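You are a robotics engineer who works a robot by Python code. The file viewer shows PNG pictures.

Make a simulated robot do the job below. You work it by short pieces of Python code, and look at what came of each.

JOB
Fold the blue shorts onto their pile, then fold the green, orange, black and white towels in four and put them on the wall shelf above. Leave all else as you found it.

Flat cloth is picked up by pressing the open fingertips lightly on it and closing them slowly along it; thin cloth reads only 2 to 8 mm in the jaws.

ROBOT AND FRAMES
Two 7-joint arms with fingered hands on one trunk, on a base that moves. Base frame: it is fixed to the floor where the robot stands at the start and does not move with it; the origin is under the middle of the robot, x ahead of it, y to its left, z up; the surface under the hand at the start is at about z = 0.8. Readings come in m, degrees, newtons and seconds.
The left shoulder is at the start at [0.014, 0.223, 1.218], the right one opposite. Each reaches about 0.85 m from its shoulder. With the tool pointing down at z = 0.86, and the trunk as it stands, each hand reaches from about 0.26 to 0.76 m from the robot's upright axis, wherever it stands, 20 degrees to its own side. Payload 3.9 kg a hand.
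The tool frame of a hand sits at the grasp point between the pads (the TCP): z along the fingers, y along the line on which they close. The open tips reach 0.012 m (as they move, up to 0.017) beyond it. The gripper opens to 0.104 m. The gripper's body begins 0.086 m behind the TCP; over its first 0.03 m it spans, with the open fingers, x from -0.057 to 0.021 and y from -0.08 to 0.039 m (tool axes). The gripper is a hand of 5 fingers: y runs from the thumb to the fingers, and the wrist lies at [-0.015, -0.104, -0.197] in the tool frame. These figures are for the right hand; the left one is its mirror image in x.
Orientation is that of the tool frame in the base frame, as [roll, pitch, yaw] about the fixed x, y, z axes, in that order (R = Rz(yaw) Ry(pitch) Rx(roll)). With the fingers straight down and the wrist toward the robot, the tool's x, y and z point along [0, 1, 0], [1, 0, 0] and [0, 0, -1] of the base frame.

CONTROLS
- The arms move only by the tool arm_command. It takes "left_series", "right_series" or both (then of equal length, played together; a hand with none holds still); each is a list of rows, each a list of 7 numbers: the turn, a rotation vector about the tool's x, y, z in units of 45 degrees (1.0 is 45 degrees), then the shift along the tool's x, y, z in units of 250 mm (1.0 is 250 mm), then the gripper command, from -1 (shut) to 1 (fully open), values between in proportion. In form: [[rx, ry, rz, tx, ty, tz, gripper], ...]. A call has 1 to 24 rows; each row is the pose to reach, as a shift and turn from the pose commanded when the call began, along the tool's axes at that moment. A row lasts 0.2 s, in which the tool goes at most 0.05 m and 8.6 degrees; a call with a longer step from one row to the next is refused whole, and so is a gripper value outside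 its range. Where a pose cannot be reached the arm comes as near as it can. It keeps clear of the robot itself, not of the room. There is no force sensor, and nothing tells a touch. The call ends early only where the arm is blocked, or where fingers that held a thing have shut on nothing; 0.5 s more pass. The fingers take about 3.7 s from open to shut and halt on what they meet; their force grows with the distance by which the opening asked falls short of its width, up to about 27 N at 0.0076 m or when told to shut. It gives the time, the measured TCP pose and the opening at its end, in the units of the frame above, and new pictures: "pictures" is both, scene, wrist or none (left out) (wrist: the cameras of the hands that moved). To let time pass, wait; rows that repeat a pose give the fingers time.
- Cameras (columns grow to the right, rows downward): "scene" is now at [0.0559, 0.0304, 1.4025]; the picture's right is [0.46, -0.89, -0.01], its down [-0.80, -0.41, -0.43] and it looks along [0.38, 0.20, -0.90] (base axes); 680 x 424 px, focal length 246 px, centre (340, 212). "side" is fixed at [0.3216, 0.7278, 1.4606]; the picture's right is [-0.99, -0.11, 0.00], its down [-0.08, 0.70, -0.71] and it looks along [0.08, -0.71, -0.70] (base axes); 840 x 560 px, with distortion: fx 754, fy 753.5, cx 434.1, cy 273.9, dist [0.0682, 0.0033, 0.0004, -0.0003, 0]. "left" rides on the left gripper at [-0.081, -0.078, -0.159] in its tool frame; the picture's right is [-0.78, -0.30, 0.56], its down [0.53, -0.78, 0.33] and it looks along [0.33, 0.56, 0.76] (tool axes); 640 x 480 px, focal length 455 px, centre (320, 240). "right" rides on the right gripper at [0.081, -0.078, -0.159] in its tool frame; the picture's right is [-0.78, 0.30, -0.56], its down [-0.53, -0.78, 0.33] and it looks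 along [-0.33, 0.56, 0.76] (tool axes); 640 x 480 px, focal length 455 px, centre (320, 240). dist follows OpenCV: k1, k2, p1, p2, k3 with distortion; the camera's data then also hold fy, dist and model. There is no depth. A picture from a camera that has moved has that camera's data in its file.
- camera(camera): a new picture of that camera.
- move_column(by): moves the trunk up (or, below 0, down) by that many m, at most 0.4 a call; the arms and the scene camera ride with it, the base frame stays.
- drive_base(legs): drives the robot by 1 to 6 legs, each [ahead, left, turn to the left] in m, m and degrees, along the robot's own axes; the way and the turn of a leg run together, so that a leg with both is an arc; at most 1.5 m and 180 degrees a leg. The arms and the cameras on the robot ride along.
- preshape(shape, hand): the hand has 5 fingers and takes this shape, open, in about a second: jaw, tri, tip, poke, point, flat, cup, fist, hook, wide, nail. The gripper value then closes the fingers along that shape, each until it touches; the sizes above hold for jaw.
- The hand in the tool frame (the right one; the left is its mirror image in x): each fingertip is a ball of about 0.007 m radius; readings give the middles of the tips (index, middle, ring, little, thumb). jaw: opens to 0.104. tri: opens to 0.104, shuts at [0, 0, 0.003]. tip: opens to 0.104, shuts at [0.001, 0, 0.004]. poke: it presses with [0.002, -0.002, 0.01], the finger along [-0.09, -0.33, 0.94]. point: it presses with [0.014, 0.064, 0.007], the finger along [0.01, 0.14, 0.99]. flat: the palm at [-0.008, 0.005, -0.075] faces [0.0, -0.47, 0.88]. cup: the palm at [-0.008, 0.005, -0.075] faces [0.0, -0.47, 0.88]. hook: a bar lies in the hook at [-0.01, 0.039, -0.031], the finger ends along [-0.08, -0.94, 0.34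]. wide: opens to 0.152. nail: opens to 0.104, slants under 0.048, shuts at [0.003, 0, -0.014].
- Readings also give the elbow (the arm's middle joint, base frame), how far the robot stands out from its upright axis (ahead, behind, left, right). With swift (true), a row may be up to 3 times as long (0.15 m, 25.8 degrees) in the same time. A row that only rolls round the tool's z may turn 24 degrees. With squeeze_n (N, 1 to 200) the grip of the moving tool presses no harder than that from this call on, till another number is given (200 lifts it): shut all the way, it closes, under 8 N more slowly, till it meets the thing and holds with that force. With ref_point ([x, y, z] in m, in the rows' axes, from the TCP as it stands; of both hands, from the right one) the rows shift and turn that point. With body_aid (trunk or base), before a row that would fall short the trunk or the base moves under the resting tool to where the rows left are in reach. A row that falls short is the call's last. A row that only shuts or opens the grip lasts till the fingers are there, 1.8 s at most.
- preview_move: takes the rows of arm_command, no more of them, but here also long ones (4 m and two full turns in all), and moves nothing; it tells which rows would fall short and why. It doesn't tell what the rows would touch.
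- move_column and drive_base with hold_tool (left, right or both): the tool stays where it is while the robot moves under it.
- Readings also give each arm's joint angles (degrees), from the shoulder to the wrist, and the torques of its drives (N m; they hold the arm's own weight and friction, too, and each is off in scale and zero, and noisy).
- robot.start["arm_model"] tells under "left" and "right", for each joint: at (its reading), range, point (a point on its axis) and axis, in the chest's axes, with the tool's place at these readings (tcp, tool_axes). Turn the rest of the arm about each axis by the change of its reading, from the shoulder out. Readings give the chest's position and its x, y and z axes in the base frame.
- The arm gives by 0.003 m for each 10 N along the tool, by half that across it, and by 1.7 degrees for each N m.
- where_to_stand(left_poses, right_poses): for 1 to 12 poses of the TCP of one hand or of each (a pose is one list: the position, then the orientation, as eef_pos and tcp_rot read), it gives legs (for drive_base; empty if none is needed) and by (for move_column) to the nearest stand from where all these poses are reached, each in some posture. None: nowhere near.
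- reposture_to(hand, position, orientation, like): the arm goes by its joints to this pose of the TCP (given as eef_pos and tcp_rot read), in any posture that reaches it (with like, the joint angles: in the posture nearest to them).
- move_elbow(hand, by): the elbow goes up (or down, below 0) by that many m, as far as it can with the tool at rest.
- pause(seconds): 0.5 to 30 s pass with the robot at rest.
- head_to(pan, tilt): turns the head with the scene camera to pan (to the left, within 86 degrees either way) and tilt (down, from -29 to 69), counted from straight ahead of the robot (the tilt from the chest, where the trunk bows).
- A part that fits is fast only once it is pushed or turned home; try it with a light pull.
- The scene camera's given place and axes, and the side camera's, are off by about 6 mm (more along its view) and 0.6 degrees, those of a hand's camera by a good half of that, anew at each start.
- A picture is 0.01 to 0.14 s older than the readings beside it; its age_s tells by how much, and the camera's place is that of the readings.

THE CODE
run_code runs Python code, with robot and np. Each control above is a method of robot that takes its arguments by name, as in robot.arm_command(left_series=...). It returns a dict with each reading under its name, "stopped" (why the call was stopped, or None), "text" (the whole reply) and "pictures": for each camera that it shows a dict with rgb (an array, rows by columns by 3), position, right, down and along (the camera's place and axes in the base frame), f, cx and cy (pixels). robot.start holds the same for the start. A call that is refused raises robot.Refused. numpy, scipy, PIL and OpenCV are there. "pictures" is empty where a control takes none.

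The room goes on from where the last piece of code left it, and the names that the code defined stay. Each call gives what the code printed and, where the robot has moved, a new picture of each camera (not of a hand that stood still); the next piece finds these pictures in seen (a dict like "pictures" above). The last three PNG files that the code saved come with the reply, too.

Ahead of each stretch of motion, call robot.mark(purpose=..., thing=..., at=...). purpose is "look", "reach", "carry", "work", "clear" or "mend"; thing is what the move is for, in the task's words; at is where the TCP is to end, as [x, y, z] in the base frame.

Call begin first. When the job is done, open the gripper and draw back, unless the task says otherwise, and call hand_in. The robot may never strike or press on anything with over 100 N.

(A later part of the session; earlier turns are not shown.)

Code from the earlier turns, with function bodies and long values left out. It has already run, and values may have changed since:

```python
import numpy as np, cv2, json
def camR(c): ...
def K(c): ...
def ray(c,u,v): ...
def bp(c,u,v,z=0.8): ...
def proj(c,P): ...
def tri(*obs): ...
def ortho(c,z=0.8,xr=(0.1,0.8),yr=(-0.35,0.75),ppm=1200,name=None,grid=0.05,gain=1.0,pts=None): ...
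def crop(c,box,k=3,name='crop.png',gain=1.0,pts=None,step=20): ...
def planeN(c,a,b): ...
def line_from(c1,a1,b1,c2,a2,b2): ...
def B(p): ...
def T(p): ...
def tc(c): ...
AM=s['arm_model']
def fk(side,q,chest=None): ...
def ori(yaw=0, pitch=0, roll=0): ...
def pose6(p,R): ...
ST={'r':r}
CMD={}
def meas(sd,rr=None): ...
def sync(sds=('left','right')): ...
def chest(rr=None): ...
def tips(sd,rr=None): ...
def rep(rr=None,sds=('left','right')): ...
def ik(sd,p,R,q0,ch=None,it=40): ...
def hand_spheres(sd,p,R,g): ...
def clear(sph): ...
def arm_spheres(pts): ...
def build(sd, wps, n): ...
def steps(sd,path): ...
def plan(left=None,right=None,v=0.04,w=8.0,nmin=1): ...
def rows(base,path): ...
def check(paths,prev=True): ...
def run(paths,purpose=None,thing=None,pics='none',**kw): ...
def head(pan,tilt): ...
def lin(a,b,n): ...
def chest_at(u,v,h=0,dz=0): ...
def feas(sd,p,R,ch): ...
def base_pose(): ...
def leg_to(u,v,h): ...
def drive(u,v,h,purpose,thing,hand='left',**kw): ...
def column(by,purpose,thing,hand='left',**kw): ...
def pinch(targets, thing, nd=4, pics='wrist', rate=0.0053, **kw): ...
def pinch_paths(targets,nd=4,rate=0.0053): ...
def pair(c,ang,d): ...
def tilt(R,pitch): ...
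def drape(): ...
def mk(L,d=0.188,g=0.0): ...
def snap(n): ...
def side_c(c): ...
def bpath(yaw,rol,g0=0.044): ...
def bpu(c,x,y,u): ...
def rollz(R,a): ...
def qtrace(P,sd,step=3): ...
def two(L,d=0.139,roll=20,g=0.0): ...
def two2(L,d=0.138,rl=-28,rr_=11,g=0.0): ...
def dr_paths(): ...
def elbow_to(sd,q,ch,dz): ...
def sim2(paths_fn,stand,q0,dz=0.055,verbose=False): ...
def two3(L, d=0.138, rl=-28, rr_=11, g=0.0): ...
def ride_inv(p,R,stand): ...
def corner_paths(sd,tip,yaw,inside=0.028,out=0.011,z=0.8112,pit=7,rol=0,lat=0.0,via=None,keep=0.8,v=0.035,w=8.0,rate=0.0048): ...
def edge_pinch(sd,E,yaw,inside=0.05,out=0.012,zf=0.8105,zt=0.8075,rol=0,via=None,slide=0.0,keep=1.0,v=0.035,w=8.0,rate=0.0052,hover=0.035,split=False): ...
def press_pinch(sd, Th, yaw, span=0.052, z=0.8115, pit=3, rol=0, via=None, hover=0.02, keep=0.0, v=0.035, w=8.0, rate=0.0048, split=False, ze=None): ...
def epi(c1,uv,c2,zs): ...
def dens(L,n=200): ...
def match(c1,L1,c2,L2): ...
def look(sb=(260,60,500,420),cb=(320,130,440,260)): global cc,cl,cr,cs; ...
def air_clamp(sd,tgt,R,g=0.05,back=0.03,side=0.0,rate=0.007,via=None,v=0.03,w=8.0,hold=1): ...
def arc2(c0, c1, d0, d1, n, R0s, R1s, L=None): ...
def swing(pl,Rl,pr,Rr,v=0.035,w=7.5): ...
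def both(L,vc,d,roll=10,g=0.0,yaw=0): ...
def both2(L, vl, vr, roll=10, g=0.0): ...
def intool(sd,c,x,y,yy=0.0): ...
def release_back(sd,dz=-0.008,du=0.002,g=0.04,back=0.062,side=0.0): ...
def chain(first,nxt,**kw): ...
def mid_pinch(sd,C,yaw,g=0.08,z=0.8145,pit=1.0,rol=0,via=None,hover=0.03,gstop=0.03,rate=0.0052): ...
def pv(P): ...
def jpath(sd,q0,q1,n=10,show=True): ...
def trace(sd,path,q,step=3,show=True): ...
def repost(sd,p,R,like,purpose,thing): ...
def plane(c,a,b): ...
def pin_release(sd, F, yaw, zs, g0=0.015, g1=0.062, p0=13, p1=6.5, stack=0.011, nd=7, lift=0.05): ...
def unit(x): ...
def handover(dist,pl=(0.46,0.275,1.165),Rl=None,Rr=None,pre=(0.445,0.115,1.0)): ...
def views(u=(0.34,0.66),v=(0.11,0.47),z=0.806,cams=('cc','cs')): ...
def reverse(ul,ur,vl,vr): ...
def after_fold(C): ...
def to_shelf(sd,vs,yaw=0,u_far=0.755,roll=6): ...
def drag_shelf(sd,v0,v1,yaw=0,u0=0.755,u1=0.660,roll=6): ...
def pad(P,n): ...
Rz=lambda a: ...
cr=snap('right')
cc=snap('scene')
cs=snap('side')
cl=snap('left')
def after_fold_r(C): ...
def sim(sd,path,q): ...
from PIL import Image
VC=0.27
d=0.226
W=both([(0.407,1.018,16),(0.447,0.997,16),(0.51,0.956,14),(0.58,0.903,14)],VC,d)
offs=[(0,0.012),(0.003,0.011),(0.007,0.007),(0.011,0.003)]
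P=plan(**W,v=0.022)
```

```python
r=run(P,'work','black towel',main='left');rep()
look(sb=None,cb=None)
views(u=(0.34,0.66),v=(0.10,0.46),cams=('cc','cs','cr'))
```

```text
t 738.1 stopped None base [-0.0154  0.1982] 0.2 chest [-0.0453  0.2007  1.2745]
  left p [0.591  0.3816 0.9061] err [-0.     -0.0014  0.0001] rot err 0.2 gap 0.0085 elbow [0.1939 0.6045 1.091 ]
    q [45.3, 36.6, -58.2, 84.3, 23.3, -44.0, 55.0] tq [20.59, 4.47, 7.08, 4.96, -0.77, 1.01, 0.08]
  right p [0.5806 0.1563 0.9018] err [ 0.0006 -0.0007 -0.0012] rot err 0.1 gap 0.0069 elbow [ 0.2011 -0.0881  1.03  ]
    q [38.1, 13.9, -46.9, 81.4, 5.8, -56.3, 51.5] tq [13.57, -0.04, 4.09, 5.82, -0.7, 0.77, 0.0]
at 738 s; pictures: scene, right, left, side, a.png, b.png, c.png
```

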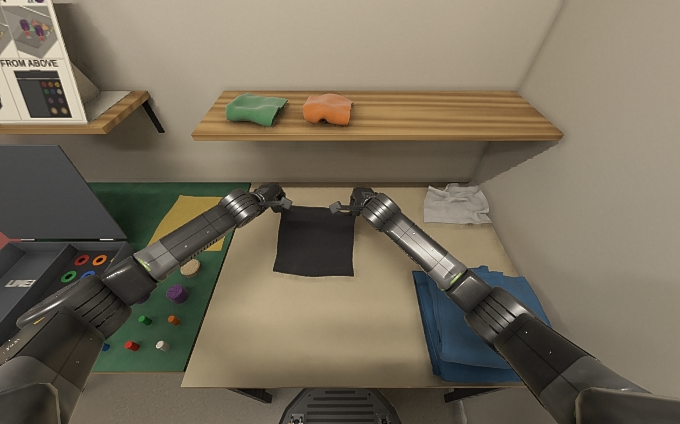

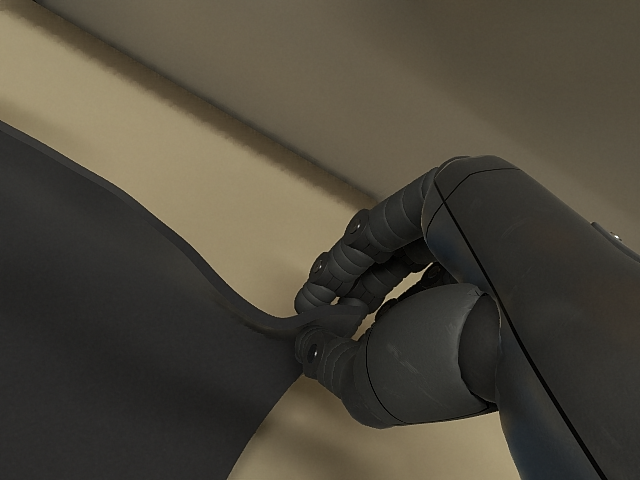

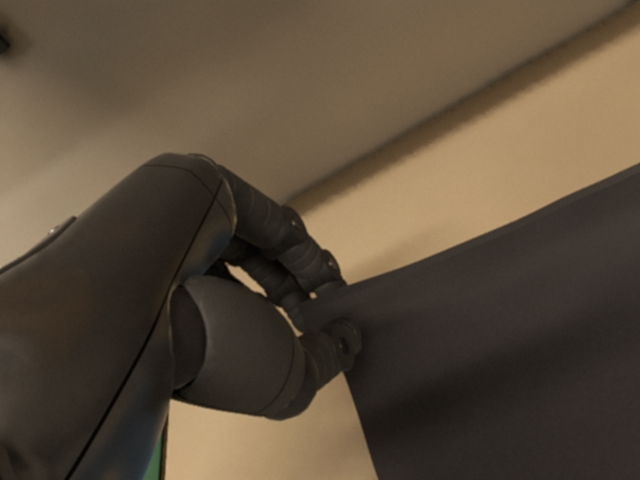

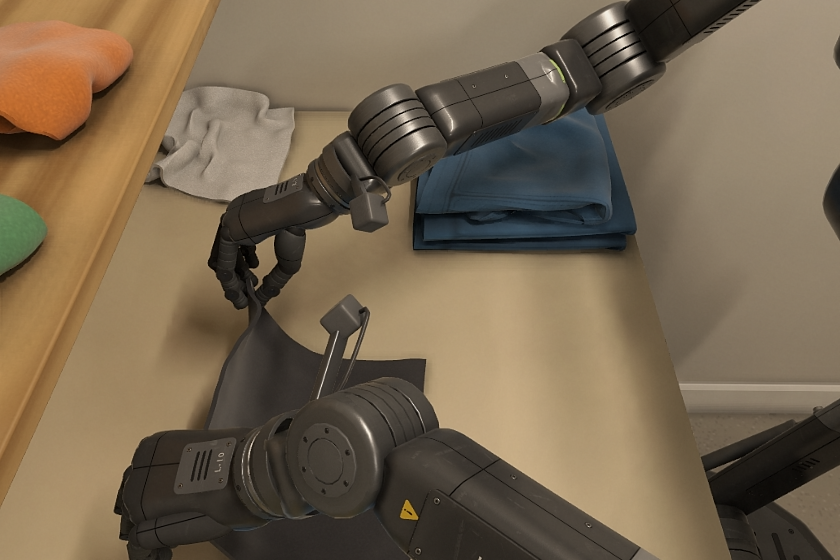

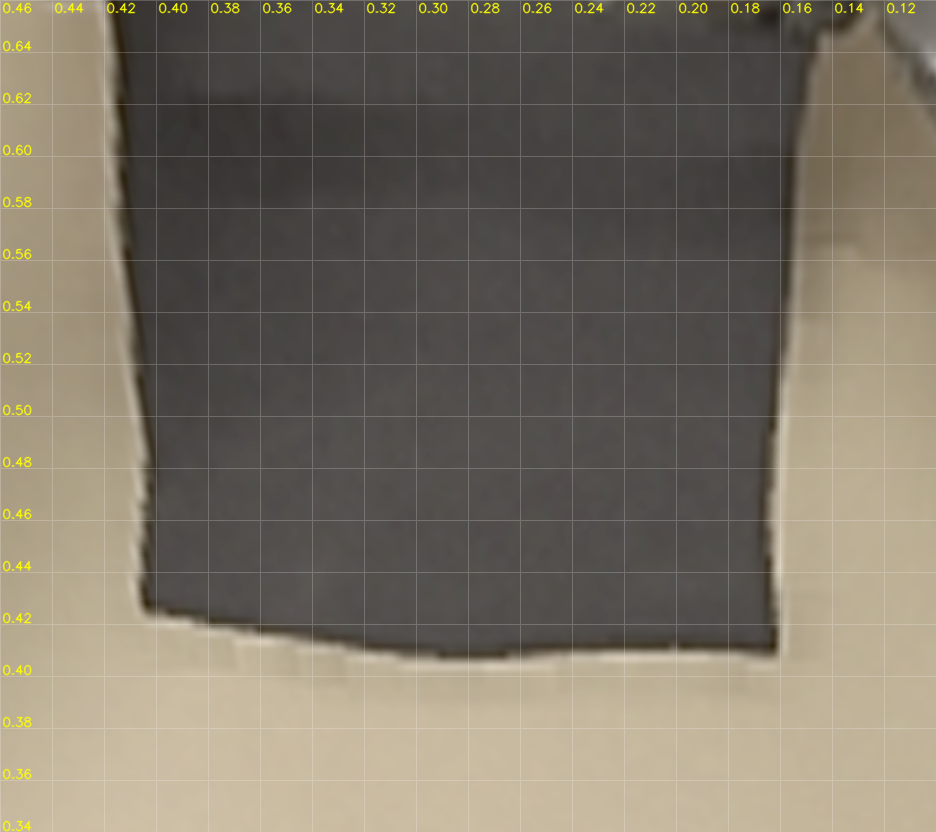

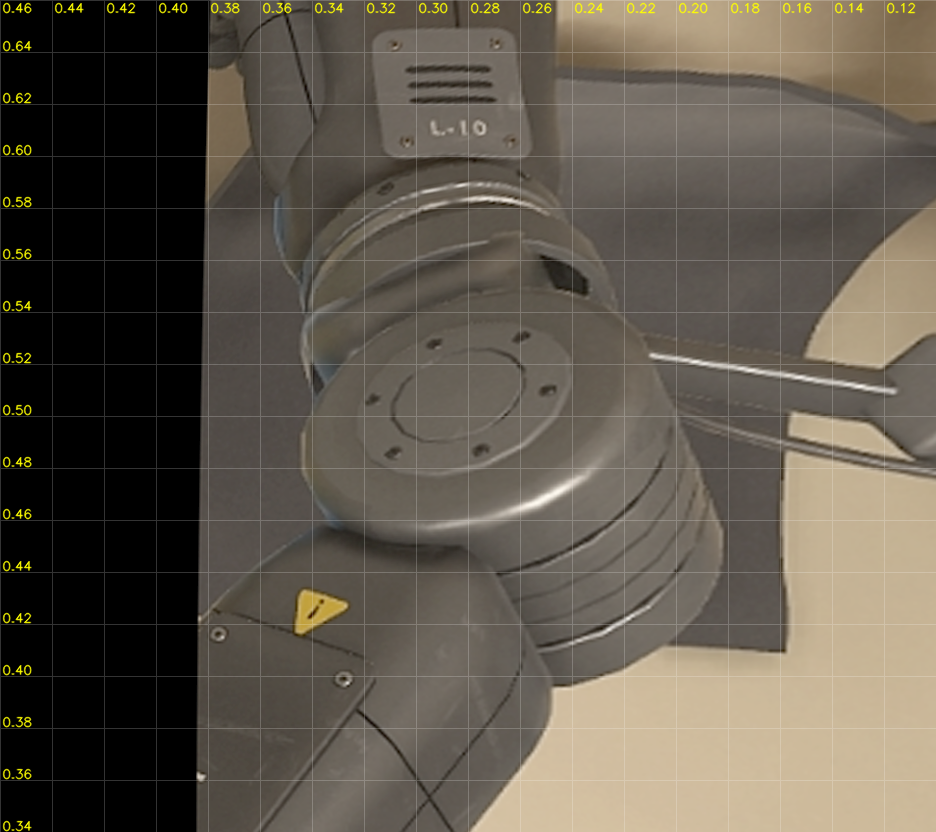

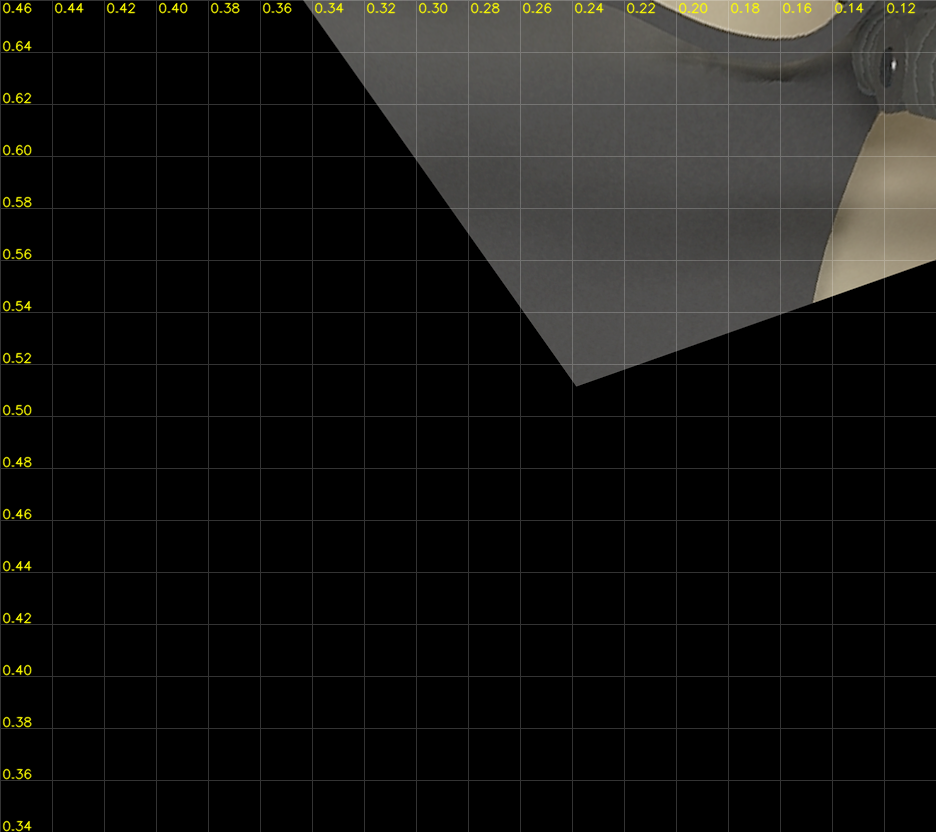

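```python
ch=chest();VC2=0.283
def hh(l,r_): 
    return min((round(float(np.linalg.norm(a[0]-b[0])-a[1]-b[1]),3),a[2],b[2]) for a in hand_spheres('left',*l) for b in hand_spheres('right',*r_))
def lowest(sd,R,g=0.0):
    m=1 if sd=='right' else -1
    tp=np.array([[0.006,0.007+g/2,0.004],[-0.011,0.007+g/2,0.004],[-0.027,0.008+g/2,0],[-0.042,0.01+g/2,-0.012],[0,-0.008-g/2,0.003]])*[m,1,1]
    return ((tp@R.T)[:,2]-0.007).round(3)
print('case A: far right, near left')
for rf in (0,15,25):
    Rr=ori(90,1,rf);pr=np.array([0.512,VC2,0.825]);print('right',rf,feas('right',pr,Rr,ch)[:1],lowest('right',Rr))
    for yw in (65,80,90):
        for rl in (-25,-35,-45):
            Rl=ori(yw,1,rl);pl=np.array([0.428,VC2,0.83])
            print('   ',yw,rl,hh((pl,Rl,0.03),(pr,Rr,0)),feas('left',pl,Rl,ch)[:1] if rf==0 else '',lowest('left',Rl) if rf==0 else '')
print('case B: far left, near right')
for rf in (0,15,25):
    Rl=ori(-90,1,-rf);pl=np.array([0.512,VC2,0.825]);print('left',rf,feas('left',pl,Rl,ch)[:1])
    for yw in (-65,-80,-90):
        for rl in (25,35,45):
            Rr=ori(yw,1,rl);pr=np.array([0.428,VC2,0.83])
            print('   ',yw,rl,hh((pl,Rl,0.0),(pr,Rr,0.03)),feas('right',pr,Rr,ch)[:1] if rf==0 else '')
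```

```text
case A: far right, near left
right 0 [(17, [64.0, -6.0, -89.0, 25.0, 115.0, -52.0, -76.0], [0.28, 0.03, 1.14])] [-0.011 -0.011 -0.007  0.005 -0.01 ]
    65 -25 (-0.024, 'cam', 'cam') [(24, [11.0, 3.0, -41.0, 96.0, -34.0, -91.0, 110.0], [0.07, 0.42, 0.96])] [-0.008 -0.015 -0.018 -0.014 -0.01 ]
    65 -35 (0.002, 'cam', 'cam') [(30, [8.0, 7.0, -44.0, 98.0, -36.0, -84.0, 121.0], [0.06, 0.45, 0.95])] [-0.007 -0.016 -0.022 -0.021 -0.01 ]
    65 -45 (0.03, 'cam', 'cam') [(33, [5.0, 10.0, -46.0, 99.0, -42.0, -75.0, 132.0], [0.04, 0.47, 0.95])] [-0.005 -0.017 -0.026 -0.028 -0.009]
    80 -25 (-0.037, 'cam', 'cam') [(16, [13.0, -4.0, -40.0, 88.0, -40.0, -99.0, 120.0], [0.08, 0.39, 0.96])] [-0.008 -0.015 -0.018 -0.014 -0.01 ]
    80 -35 (-0.016, 'cam', 'cam') [(22, [10.0, -1.0, -42.0, 91.0, -44.0, -93.0, 129.0], [0.06, 0.4, 0.95])] [-0.007 -0.016 -0.022 -0.021 -0.01 ]
    80 -45 (0.01, 'cam', 'cam') [(24, [7.0, 1.0, -45.0, 91.0, -50.0, -86.0, 140.0], [0.05, 0.42, 0.95])] [-0.005 -0.017 -0.026 -0.028 -0.009]
    90 -25 (-0.039, 'cam', 'cam') [(12, [15.0, -9.0, -36.0, 82.0, -44.0, -103.0, 126.0], [0.09, 0.36, 0.97])] [-0.008 -0.015 -0.018 -0.014 -0.01 ]
    90 -35 (-0.028, 'cam', 'cam') [(16, [12.0, -7.0, -40.0, 85.0, -48.0, -98.0, 135.0], [0.07, 0.37, 0.96])] [-0.007 -0.016 -0.022 -0.021 -0.01 ]
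    90 -45 (-0.004, 'cam', 'cam') [(19, [9.0, -4.0, -43.0, 85.0, -54.0, -93.0, 145.0], [0.06, 0.38, 0.96])] [-0.005 -0.017 -0.026 -0.028 -0.009]
right 15 [] [-0.009 -0.014 -0.014 -0.006 -0.01 ]
    65 -25 (0.012, 'cam', 'cam')  
    65 -35 (0.041, 'cam', 'cam')  
    65 -45 (0.071, 'cam', 'cam')  
    80 -25 (-0.008, 'cam', 'cam')  
    80 -35 (0.022, 'cam', 'cam')  
    80 -45 (0.052, 'cam', 'cam')  
    90 -25 (-0.022, 'cam', 'cam')  
    90 -35 (0.008, 'cam', 'cam')  
    90 -45 (0.038, 'cam', 'cam')  
right 25 [] [-0.008 -0.015 -0.018 -0.014 -0.01 ]
    65 -25 (0.043, 'cam', 'cam')  
    65 -35 (0.072, 'cam', 'cam')  
    65 -45 (0.084, 'f', 'f')  
    80 -25 (0.022, 'cam', 'cam')  
    80 -35 (0.053, 'cam', 'cam')  
    80 -45 (0.083, 'cam', 'cam')  
    90 -25 (0.008, 'cam', 'cam')  
    90 -35 (0.039, 'cam', 'cam')  
    90 -45 (0.069, 'cam', 'cam')  
case B: far left, near right
left 0 [(42, [58.0, 19.0, -74.0, 48.0, 103.0, -60.0, -77.0], [0.26, 0.51, 1.11])]
    -65 25 (-0.024, 'cam', 'cam') [(4, [20.0, -19.0, -49.0, 68.0, -42.0, -93.0, 122.0], [0.11, 0.1, 0.99])]
    -65 35 (0.002, 'cam', 'cam') [(7, [16.0, -16.0, -52.0, 72.0, -47.0, -86.0, 130.0], [0.09, 0.08, 0.98])]
    -65 45 (0.03, 'cam', 'cam') [(10, [13.0, -13.0, -54.0, 73.0, -53.0, -80.0, 140.0], [0.07, 0.07, 0.97])]
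    -80 25 (-0.037, 'cam', 'cam') [(0, [29.0, -23.0, -55.0, 55.0, -31.0, -102.0, 141.0], [0.15, 0.12, 1.02])]
    -80 35 (-0.016, 'cam', 'cam') [(0, [21.0, -23.0, -52.0, 59.0, -46.0, -96.0, 144.0], [0.11, 0.12, 1.0])]
    -80 45 (0.01, 'cam', 'cam') [(1, [17.0, -22.0, -52.0, 60.0, -56.0, -90.0, 152.0], [0.09, 0.11, 0.99])]
    -90 25 (-0.039, 'cam', 'cam') [(0, [47.0, -23.0, -82.0, 43.0, 10.0, -107.0, 165.0], [0.21, 0.12, 1.08])]
    -90 35 (-0.028, 'cam', 'cam') [(0, [37.0, -23.0, -72.0, 47.0, -15.0, -106.0, 165.0], [0.17, 0.12, 1.04])]
    -90 45 (-0.004, 'cam', 'cam') [(0, [32.0, -23.0, -71.0, 47.0, -28.0, -104.0, 171.0], [0.15, 0.12, 1.03])]
left 15 []
    -65 25 (0.012, 'cam', 'cam') 
    -65 35 (0.041, 'cam', 'cam') 
    -65 45 (0.071, 'cam', 'cam') 
    -80 25 (-0.008, 'cam', 'cam') 
    -80 35 (0.022, 'cam', 'cam') 
    -80 45 (0.052, 'cam', 'cam') 
    -90 25 (-0.022, 'cam', 'cam') 
    -90 35 (0.008, 'cam', 'cam') 
    -90 45 (0.038, 'cam', 'cam') 
left 25 []
    -65 25 (0.043, 'cam', 'cam') 
    -65 35 (0.072, 'cam', 'cam') 
    -65 45 (0.084, 'f', 'f') 
    -80 25 (0.022, 'cam', 'cam') 
    -80 35 (0.053, 'cam', 'cam') 
    -80 45 (0.083, 'cam', 'cam') 
    -90 25 (0.008, 'cam', 'cam') 
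    -90 35 (0.039, 'cam', 'cam') 
    -90 45 (0.069, 'cam', 'cam')
at 738 s; pictures: none, as the robot has not moved
```

```python
for yw in (65,72,80):
    for rl in (-2,-8):
        print(yw,rl,feas('left',(0.44,0.283,0.8145),ori(yw,1,rl),ch)[:2])
P=reverse(0.448,0.451,0.398,0.171);check(P)
```

```text
65 -2 [(13, [21.0, -8.0, -33.0, 77.0, -34.0, -102.0, 93.0], [0.13, 0.36, 0.98]), (11, [24.0, -5.0, -38.0, 77.0, -28.0, -104.0, 97.0], [0.14, 0.38, 0.98])]
65 -8 [(16, [17.0, -7.0, -33.0, 82.0, -36.0, -97.0, 95.0], [0.11, 0.37, 0.97]), (15, [21.0, -3.0, -39.0, 82.0, -28.0, -100.0, 101.0], [0.12, 0.39, 0.97])]
72 -2 [(11, [23.0, -11.0, -32.0, 73.0, -35.0, -104.0, 98.0], [0.13, 0.35, 0.99]), (9, [25.0, -8.0, -36.0, 73.0, -30.0, -106.0, 101.0], [0.14, 0.37, 0.99])]
72 -8 [(13, [19.0, -10.0, -32.0, 78.0, -37.0, -100.0, 101.0], [0.11, 0.36, 0.98]), (12, [21.0, -6.0, -37.0, 78.0, -31.0, -103.0, 105.0], [0.13, 0.38, 0.98])]
80 -2 [(8, [25.0, -13.0, -29.0, 69.0, -36.0, -107.0, 104.0], [0.14, 0.34, 0.99]), (7, [26.0, -11.0, -32.0, 69.0, -32.0, -108.0, 107.0], [0.15, 0.35, 1.0])]
80 -8 [(11, [21.0, -12.0, -30.0, 74.0, -39.0, -103.0, 107.0], [0.12, 0.34, 0.98]), (9, [23.0, -9.0, -34.0, 74.0, -33.0, -106.0, 110.0], [0.13, 0.36, 0.98])]
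left 12 rows ikerr 0.0003 q [ -0.  37. -36. 101. -47. -27.  92.] elbow [0.009 0.612 1.007] {'table': (0.046, 'th')}
right 12 rows ikerr 0.0000 q [  8.  16. -49.  94. -52. -42.  83.] elbow [ 0.049 -0.099  0.961] {'table': (0.046, 'th'), 'pile': (0.021, 'fore')}
hand-hand (np.float64(0.05757545948979956), 'cam', 'cam')
preview: every row is in reach
left fingertips at the last pose, as now bent (base frame): [[0.408, 0.441, 0.839], [0.409, 0.458, 0.837], [0.404, 0.474, 0.835], [0.398, 0.49, 0.843], [0.394, 0.444, 0.83]]
right fingertips at the last pose, as now bent (base frame): [[0.438, 0.23, 0.838], [0.44, 0.214, 0.835], [0.44, 0.196, 0.832], [0.437, 0.179, 0.841], [0.425, 0.222, 0.829]]
at 738 s; pictures: scene, side
```

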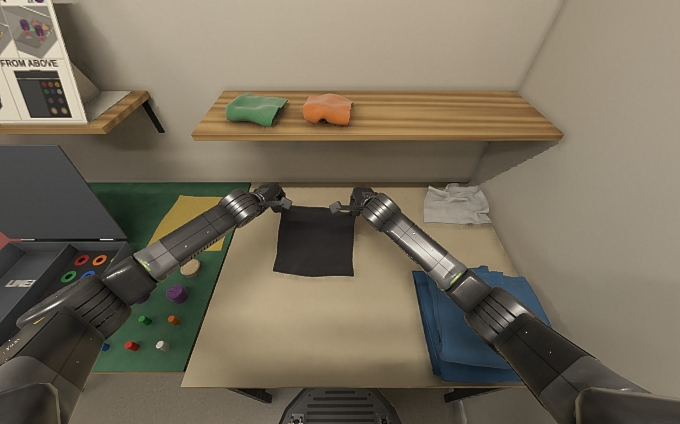

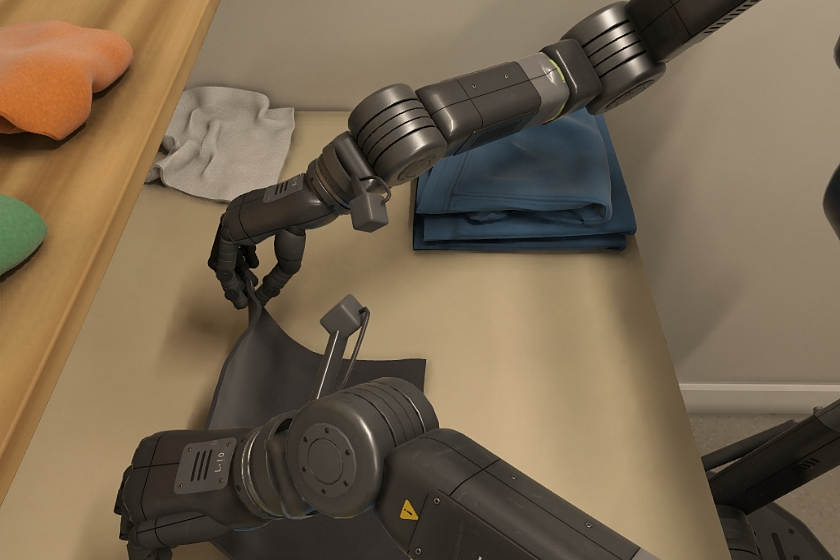

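```python
r=run(P,'work','black towel',main='left');rep()
look(sb=None,cb=None)
views(u=(0.34,0.62),v=(0.11,0.46),cams=('cc','cs','cl'))
```

```text
t 741.3 stopped None base [-0.0154  0.1982] 0.2 chest [-0.0477  0.2007  1.2749]
  left p [0.4472 0.3965 0.8348] err [-0.0008 -0.0015  0.0008] rot err 0.1 gap 0.0084 elbow [0.0094 0.6111 1.007 ]
    q [0.1, 37.1, -36.7, 100.9, -47.6, -27.7, 92.5] tq [8.64, 8.07, 4.33, 7.94, -0.66, 0.18, -0.01]
  right p [0.4507 0.1709 0.8334] err [-0.0003 -0.0001 -0.0006] rot err 0.4 gap 0.0069 elbow [ 0.0506 -0.1006  0.962 ]
    q [8.3, 16.4, -49.7, 94.3, -51.3, -42.2, 84.0] tq [7.51, -0.28, 2.47, 7.11, -0.77, 0.18, -0.08]
at 741 s; pictures: scene, right, left, side, a.png, b.png, c.png
```

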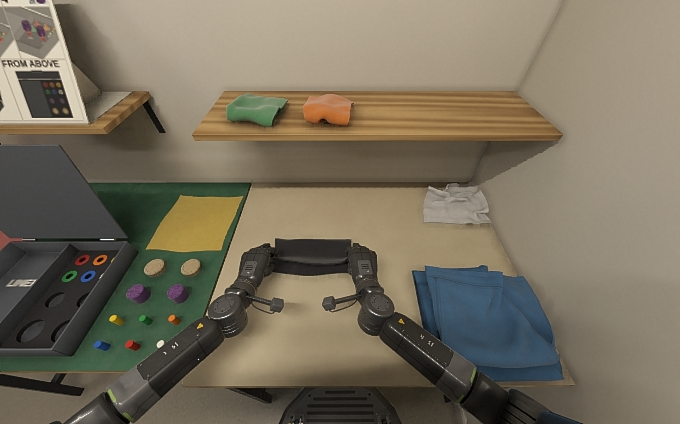

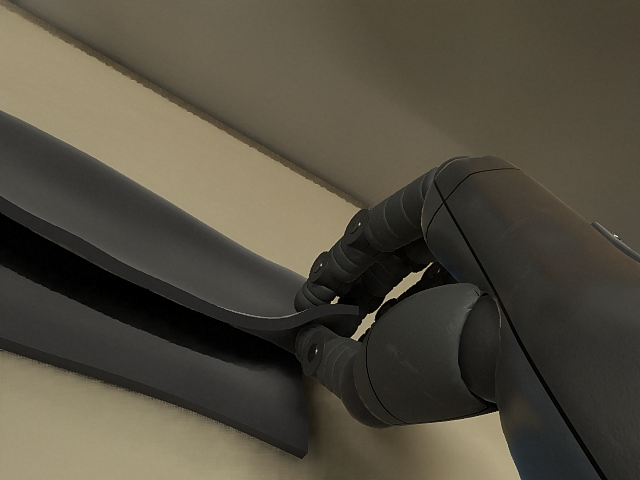

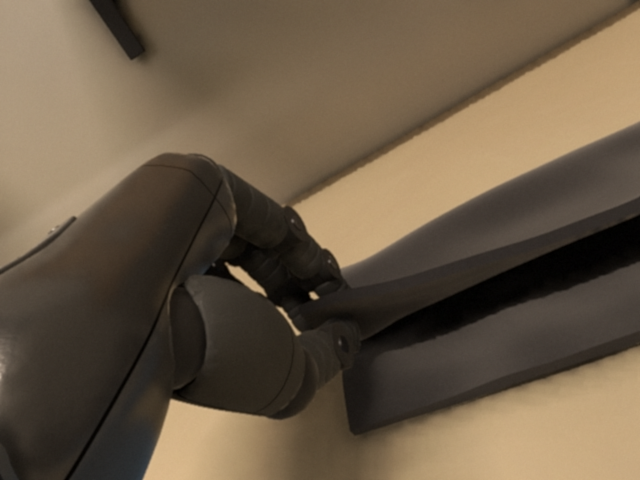

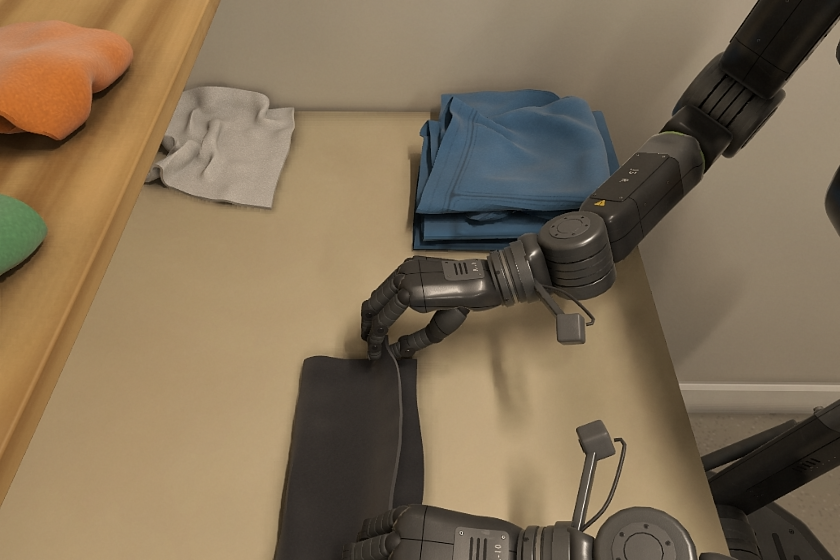

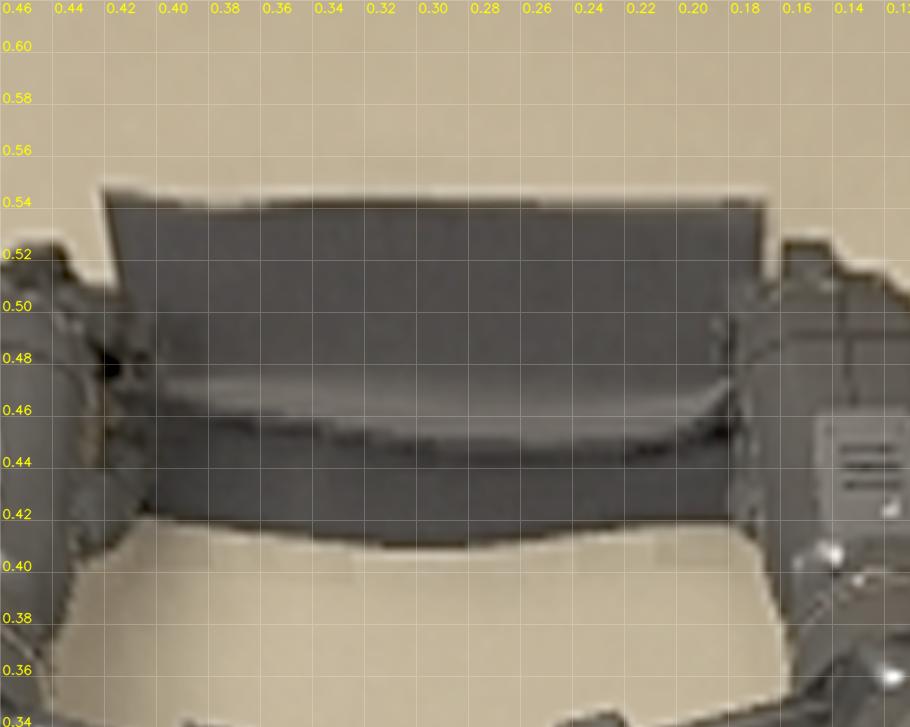

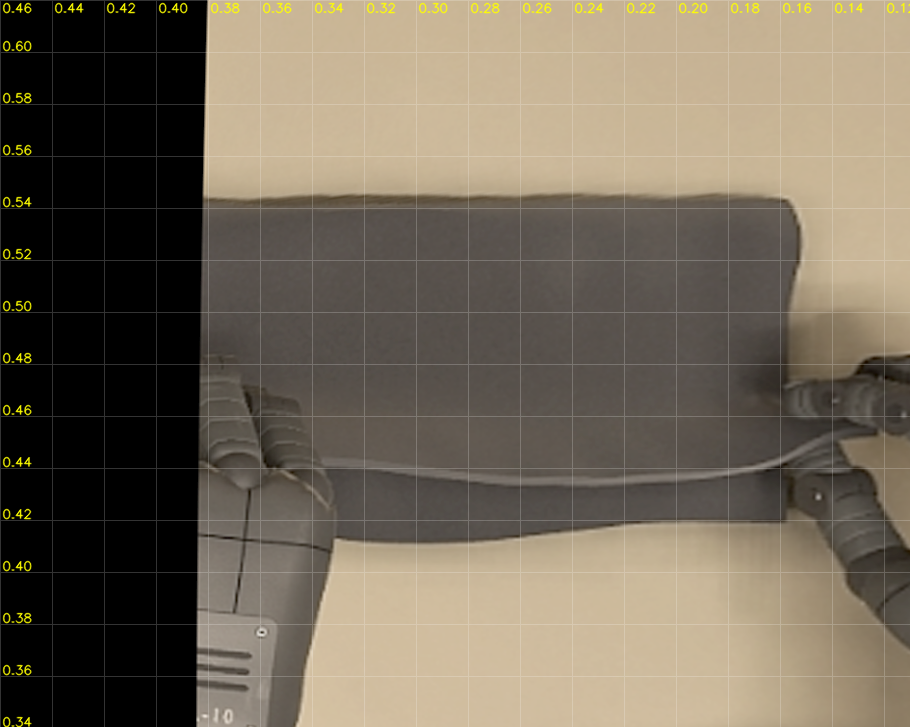

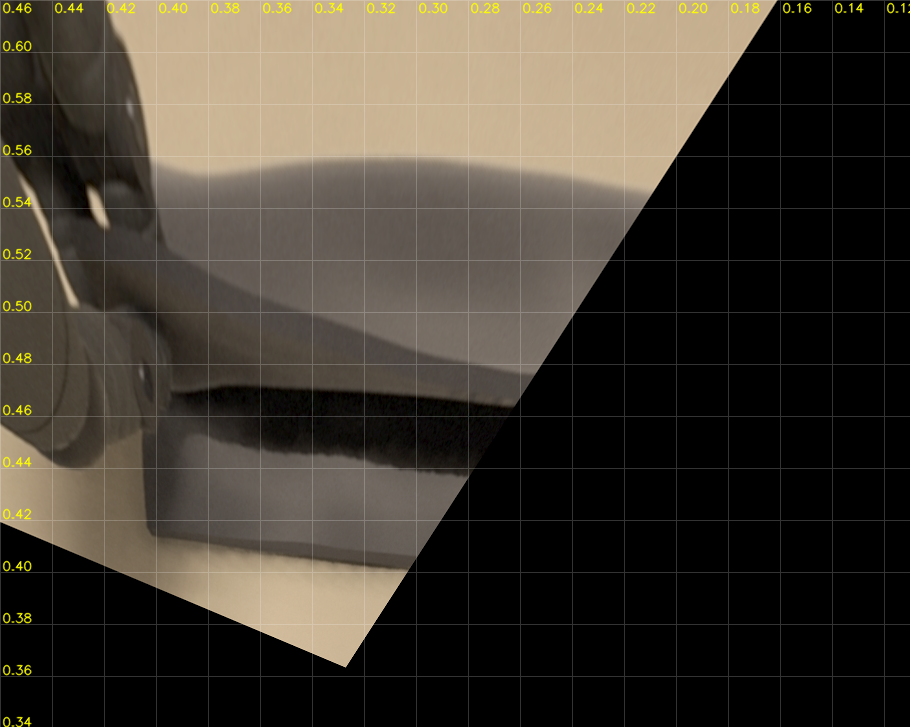

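```python
def allsph(sd,p,R,g,q):
    _,_,pts=fk(sd,q,chest());return hand_spheres(sd,p,R,g)+arm_spheres(pts)
def aa(L,Rr_): return min((round(float(np.linalg.norm(a[0]-b[0])-a[1]-b[1]),3),a[2],b[2]) for a in L for b in Rr_)
ch=chest();rng=np.array(AM['left']['range'])
pr=np.array([0.514,0.285,0.8145]);Rr=ori(90,1,-1)
print(feas('right',pr,Rr,ch));print(feas('right',pr,ori(84,1,2),ch))
qr=np.array(feas('right',pr,Rr,ch)[0][1]);SR=allsph('right',pr,Rr,0.08,qr)
out=[]
q0=[19,-9,-32,78,-37,-100,100]
for yw in (55,65,72):
  for pt in (0,-15,-28):
    for rl in (-20,-28,-36,-44):
        Rl=ori(yw,pt,rl);z=0.812-lowest('left',Rl).min();pl=np.array([0.438,0.285,z])
        q,e=ik('left',pl,Rl,q0,ch,it=80)
        print(yw,pt,rl,'z',round(z,3),aa(allsph('left',pl,Rl,0,q),SR),q.round(0),round(e,4))
```

```text
[(12, [63.0, -11.0, -89.0, 16.0, 118.0, -53.0, -82.0], [0.28, 0.06, 1.13]), (12, [61.0, -11.0, -69.0, 16.0, 96.0, -56.0, -81.0], [0.27, 0.06, 1.13])]
[(13, [63.0, -10.0, -86.0, 18.0, 113.0, -52.0, -74.0], [0.28, 0.05, 1.13]), (13, [60.0, -10.0, -66.0, 18.0, 93.0, -55.0, -73.0], [0.27, 0.05, 1.12])]
55 0 -20 z 0.828 (-0.024, 'cam', 'cam') [ 11.   1. -35.  96. -30. -85.  94.] 0.0001
55 0 -28 z 0.832 (-0.005, 'cam', 'cam') [  7.   4. -35.  99. -31. -78. 100.] 0.0
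55 0 -36 z 0.835 (0.015, 'cam', 'cam') [  4.   7. -35. 101. -33. -71. 107.] 0.0
55 0 -44 z 0.84 (0.037, 'cam', 'cam') [  1.   9. -35. 102. -36. -63. 115.] 0.0002
55 -15 -20 z 0.83 (0.004, 'cam', 'cam') [ 11.  -0. -24.  97. -15. -87.  87.] 0.0
55 -15 -28 z 0.833 (0.017, 'cam', 'cam') [  7.   2. -25. 101. -15. -80.  92.] 0.0001
55 -15 -36 z 0.836 (0.033, 'cam', 'cam') [  4.   4. -25. 103. -15. -72.  99.] 0.0
55 -15 -44 z 0.841 (0.043, 'f', 'f') [  0.   6. -26. 105. -17. -64. 106.] 0.0003
55 -28 -20 z 0.831 (0.021, 'f', 'f') [ 13.  -2. -15.  95.  -3. -90.  81.] 0.0
55 -28 -28 z 0.834 (0.027, 'f', 'f') [  9.  -0. -16.  99.  -2. -83.  86.] 0.0
55 -28 -36 z 0.837 (0.033, 'f', 'f') [  5.   1. -16. 103.  -1. -76.  92.] 0.0001
55 -28 -44 z 0.842 (0.039, 'f', 'f') [  1.   3. -17. 105.  -2. -67.  98.] 0.0
65 0 -20 z 0.828 (-0.029, 'cam', 'cam') [ 12.  -3. -34.  92. -36. -91. 102.] 0.0
65 0 -28 z 0.832 (-0.014, 'cam', 'cam') [  8.  -0. -35.  95. -37. -84. 108.] 0.0001
65 0 -36 z 0.835 (0.004, 'cam', 'cam') [  5.   2. -36.  98. -40. -78. 115.] 0.0
65 0 -44 z 0.84 (0.025, 'cam', 'cam') [  2.   4. -37.  99. -44. -71. 123.] 0.0
65 -15 -20 z 0.83 (0.005, 'cam', 'cam') [ 11.  -4. -24.  96. -21. -90.  95.] 0.0001
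65 -15 -28 z 0.833 (0.014, 'cam', 'cam') [  7.  -2. -25.  99. -22. -84. 101.] 0.0
65 -15 -36 z 0.836 (0.027, 'cam', 'cam') [  4.   0. -26. 102. -24. -76. 108.] 0.0001
65 -15 -44 z 0.841 (0.043, 'cam', 'cam') [  0.   2. -27. 103. -27. -69. 116.] 0.0
65 -28 -20 z 0.831 (0.028, 'f', 'f') [ 12.  -5. -15.  96.  -9. -91.  90.] 0.0
65 -28 -28 z 0.834 (0.035, 'f', 'f') [  8.  -3. -16. 100.  -9. -85.  96.] 0.0002
65 -28 -36 z 0.837 (0.041, 'f', 'f') [  4.  -2. -17. 103. -10. -77. 102.] 0.0
65 -28 -44 z 0.842 (0.047, 'f', 'f') [ -0.  -0. -19. 105. -13. -69. 109.] 0.0
72 0 -20 z 0.828 (-0.029, 'cam', 'cam') [ 13.  -6. -33.  88. -39. -94. 107.] 0.0003
72 0 -28 z 0.832 (-0.019, 'cam', 'cam') [  9.  -3. -35.  92. -41. -88. 113.] 0.0
72 0 -36 z 0.835 (-0.003, 'cam', 'cam') [  6.  -1. -36.  95. -44. -82. 120.] 0.0
72 0 -44 z 0.84 (0.016, 'cam', 'cam') [  3.   1. -38.  96. -48. -76. 128.] 0.0002
72 -15 -20 z 0.83 (0.007, 'cam', 'cam') [ 12.  -6. -24.  94. -25. -92. 101.] 0.0
72 -15 -28 z 0.833 (0.013, 'cam', 'cam') [  8.  -4. -25.  98. -27. -86. 107.] 0.0003
72 -15 -36 z 0.836 (0.023, 'cam', 'cam') [  4.  -2. -27. 100. -30. -79. 115.] 0.0
72 -15 -44 z 0.841 (0.037, 'cam', 'cam') [  1.  -1. -29. 102. -34. -73. 122.] 0.0
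72 -28 -20 z 0.831 (0.033, 'f', 'f') [ 12.  -7. -15.  96. -13. -92.  96.] 0.0
72 -28 -28 z 0.834 (0.04, 'f', 'f') [  7.  -5. -17. 100. -14. -86. 102.] 0.0
72 -28 -36 z 0.837 (0.047, 'f', 'f') [  3.  -4. -18. 103. -16. -78. 109.] 0.0001
72 -28 -44 z 0.842 (0.053, 'f', 'f') [ -0.  -2. -20. 104. -20. -71. 117.] 0.0
at 741 s; pictures: none, as the robot has not moved
```

```python
P0={'left':release_back('left',side=0.004,back=0.068,du=0.001,dz=-0.006),'right':release_back('right',side=-0.004,back=0.07,du=0.001,dz=-0.005)}
N=np.array([0.442,0.285])
def after_fold2(N,vl=0.40,vr=0.165):
    return plan(left=[((N[0]-0.045,vl-0.01,0.885),ori(8,20,-10),0.056),((N[0]-0.025,N[1]+0.05,0.90),ori(42,6,-10),0.068),((N[0]-0.002,N[1]+0.004,0.865),ori(70,1,-6),0.08)],
                right=[((0.405,vr-0.03,0.895),ori(5,22,10),0.055),((0.45,0.09,0.94),ori(25,10,6),0.066),((0.49,0.06,0.95),ori(48,2,2),0.078)],v=0.035)
P=chain(P0,lambda:after_fold2(N));check(P)
for sd in P:qtrace(P,sd,3)
```

```text
left 23 rows ikerr 0.0000 q [  24.   -5.  -36.   85.  -30. -111.   97.] elbow [0.138 0.381 0.985] {'table': (0.04, 'th')}
right 23 rows ikerr 0.0002 q [ 53.  42. -60.  94.  69. -55.  -6.] elbow [ 0.199 -0.231  1.13 ] {'table': (0.041, 'th'), 'wall': (0.038, 'elbow'), 'pile': (0.019, 'fore')}
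hand-hand (np.float64(0.05872201376199224), 'cam', 'cam')
preview: every row is in reach
left fingertips at the last pose, as now bent (base frame): [[0.412, 0.347, 0.863], [0.395, 0.351, 0.861], [0.378, 0.35, 0.862], [0.363, 0.356, 0.873], [0.404, 0.332, 0.864]]
right fingertips at the last pose, as now bent (base frame): [[0.481, 0.129, 0.945], [0.495, 0.119, 0.946], [0.506, 0.105, 0.947], [0.52, 0.098, 0.959], [0.478, 0.112, 0.947]]
    [0, 36, -36, 99, -49, -26, 94]
    [-2, 38, -36, 102, -48, -28, 93]
    [-3, 39, -36, 105, -48, -29, 93]
    [-6, 44, -37, 113, -41, -36, 89]
    [5, 44, -42, 122, -14, -59, 75]
    [12, 26, -42, 119, -16, -87, 77]
    [19, 9, -40, 107, -23, -105, 84]
    [23, -3, -38, 90, -29, -110, 94]
    [24, -5, -36, 85, -30, -111, 97]
    [8, 16, -50, 93, -52, -41, 85]
    [7, 17, -50, 96, -52, -43, 84]
    [6, 18, -50, 99, -52, -44, 83]
    [3, 22, -51, 108, -46, -48, 77]
    [12, 30, -50, 117, -16, -57, 63]
    [29, 40, -51, 117, 19, -56, 46]
    [43, 44, -57, 106, 48, -53, 22]
    [51, 43, -60, 96, 66, -54, -1]
    [53, 42, -60, 94, 69, -55, -6]
at 741 s; pictures: scene, side
```

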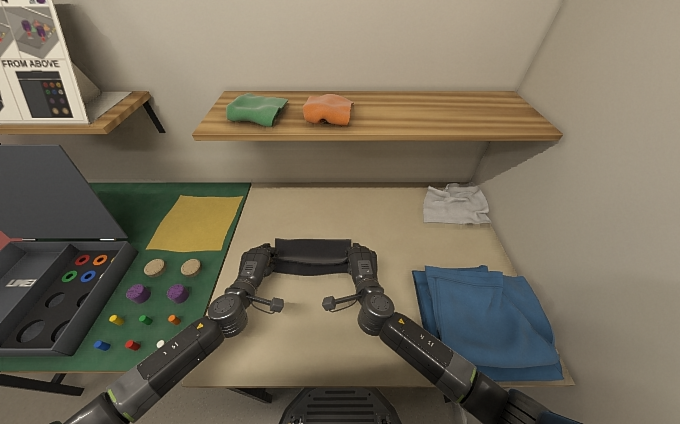

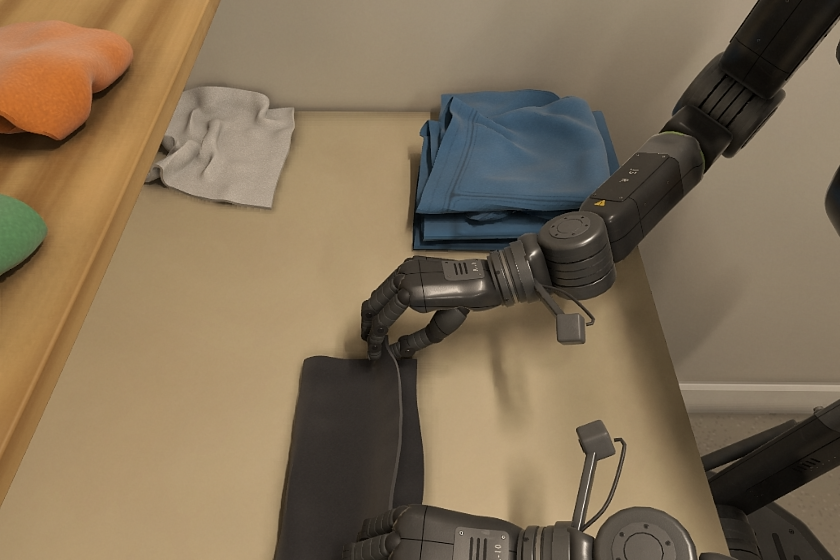

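```python
def after_fold2(N,vl=0.40,vr=0.165,wait=((0.52,0.07,0.92),(35,8,2))):
    return plan(left=[((N[0]-0.045,vl-0.01,0.885),ori(8,20,-10),0.056),((N[0]-0.025,N[1]+0.05,0.895),ori(42,7,-12),0.068),((N[0]-0.002,N[1]+0.004,0.858),ori(68,1,-8),0.08)],
                right=[((0.405,vr-0.03,0.895),ori(5,22,10),0.055),((0.46,0.095,0.925),ori(18,14,6),0.066),(wait[0],ori(*wait[1]),0.078)],v=0.035)
def armarm(P):
    ql=ST['r']['left_joint angles'];qr=ST['r']['right_joint angles'];w=(9,)
    for l,r_ in zip(P.get('left') or [CMD['left']]*len(P['right']),P.get('right') or [CMD['right']]*len(P['left'])):
        ql,_=ik('left',l[0],l[1],ql);qr,_=ik('right',r_[0],r_[1],qr)
        w=min(w,aa(allsph('left',*l,ql),allsph('right',*r_,qr)))
    print('arm-arm',w)
P=chain(P0,lambda:after_fold2(N));check(P);armarm(P)
```

```text
left 23 rows ikerr 0.0001 q [  22.   -4.  -37.   87.  -30. -107.   97.] elbow [0.129 0.388 0.98 ] {'table': (0.04, 'th')}
right 23 rows ikerr 0.0002 q [ 48.  40. -60.  92.  53. -46.  11.] elbow [ 0.194 -0.218  1.107] {'table': (0.041, 'th'), 'wall': (0.053, 'elbow'), 'pile': (0.019, 'fore')}
hand-hand (np.float64(0.04270352653885093), 'wrist', 'cam')
preview: every row is in reach
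left fingertips at the last pose, as now bent (base frame): [[0.412, 0.346, 0.856], [0.396, 0.351, 0.854], [0.379, 0.351, 0.854], [0.364, 0.357, 0.864], [0.404, 0.332, 0.857]]
right fingertips at the last pose, as now bent (base frame): [[0.513, 0.142, 0.916], [0.524, 0.129, 0.917], [0.532, 0.113, 0.917], [0.542, 0.102, 0.93], [0.506, 0.126, 0.917]]
arm-arm (0.043, 'wrist', 'cam')
at 741 s; pictures: scene, side
```

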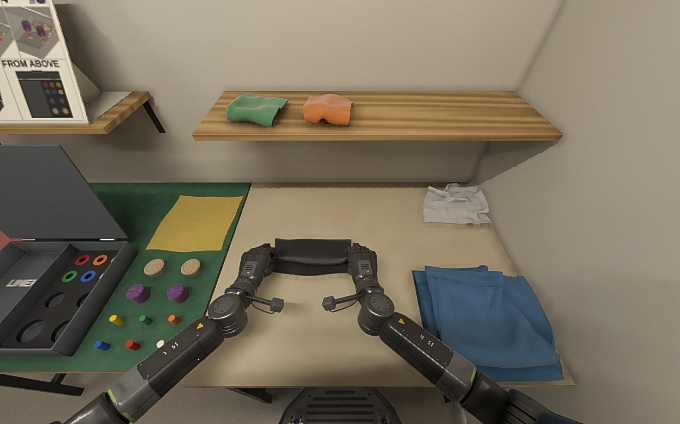

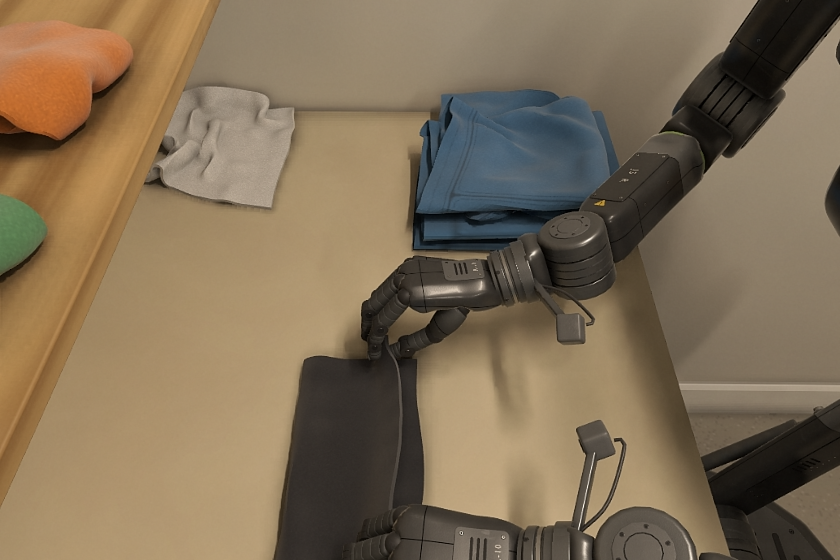

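```python
n0=len(P0['left'])
r=run({sd:P[sd][:n0] for sd in P},'clear','black towel',main='left')
if not r['stopped']: r=run({sd:P[sd][n0:] for sd in P},'reach','black towel',main='left')
rep()
look(sb=None,cb=None)
views(u=(0.34,0.62),v=(0.11,0.46),cams=('cc','cs','cl'),z=0.81)
```

```text
t 748.4 stopped None base [-0.0154  0.1982] 0.2 chest [-0.0459  0.1983  1.2743]
  left p [0.4398 0.2886 0.8579] err [-0.0002 -0.0004 -0.0001] rot err 0.4 gap 0.0799 elbow [0.1332 0.3972 0.98  ]
    q [22.8, -2.3, -39.1, 88.1, -27.9, -108.6, 98.7] tq [15.09, -5.56, 1.31, 7.45, -1.0, 0.19, 0.03]
  right p [0.5205 0.0692 0.9182] err [ 0.0005 -0.0008 -0.0018] rot err 0.4 gap 0.0791 elbow [ 0.1929 -0.218   1.103 ]
    q [47.1, 39.4, -59.1, 92.1, 52.3, -46.6, 11.5] tq [12.99, 2.45, 6.3, 4.17, -0.17, 0.79, 0.03]
at 748 s; pictures: scene, right, left, side, a.png, b.png, c.png
```

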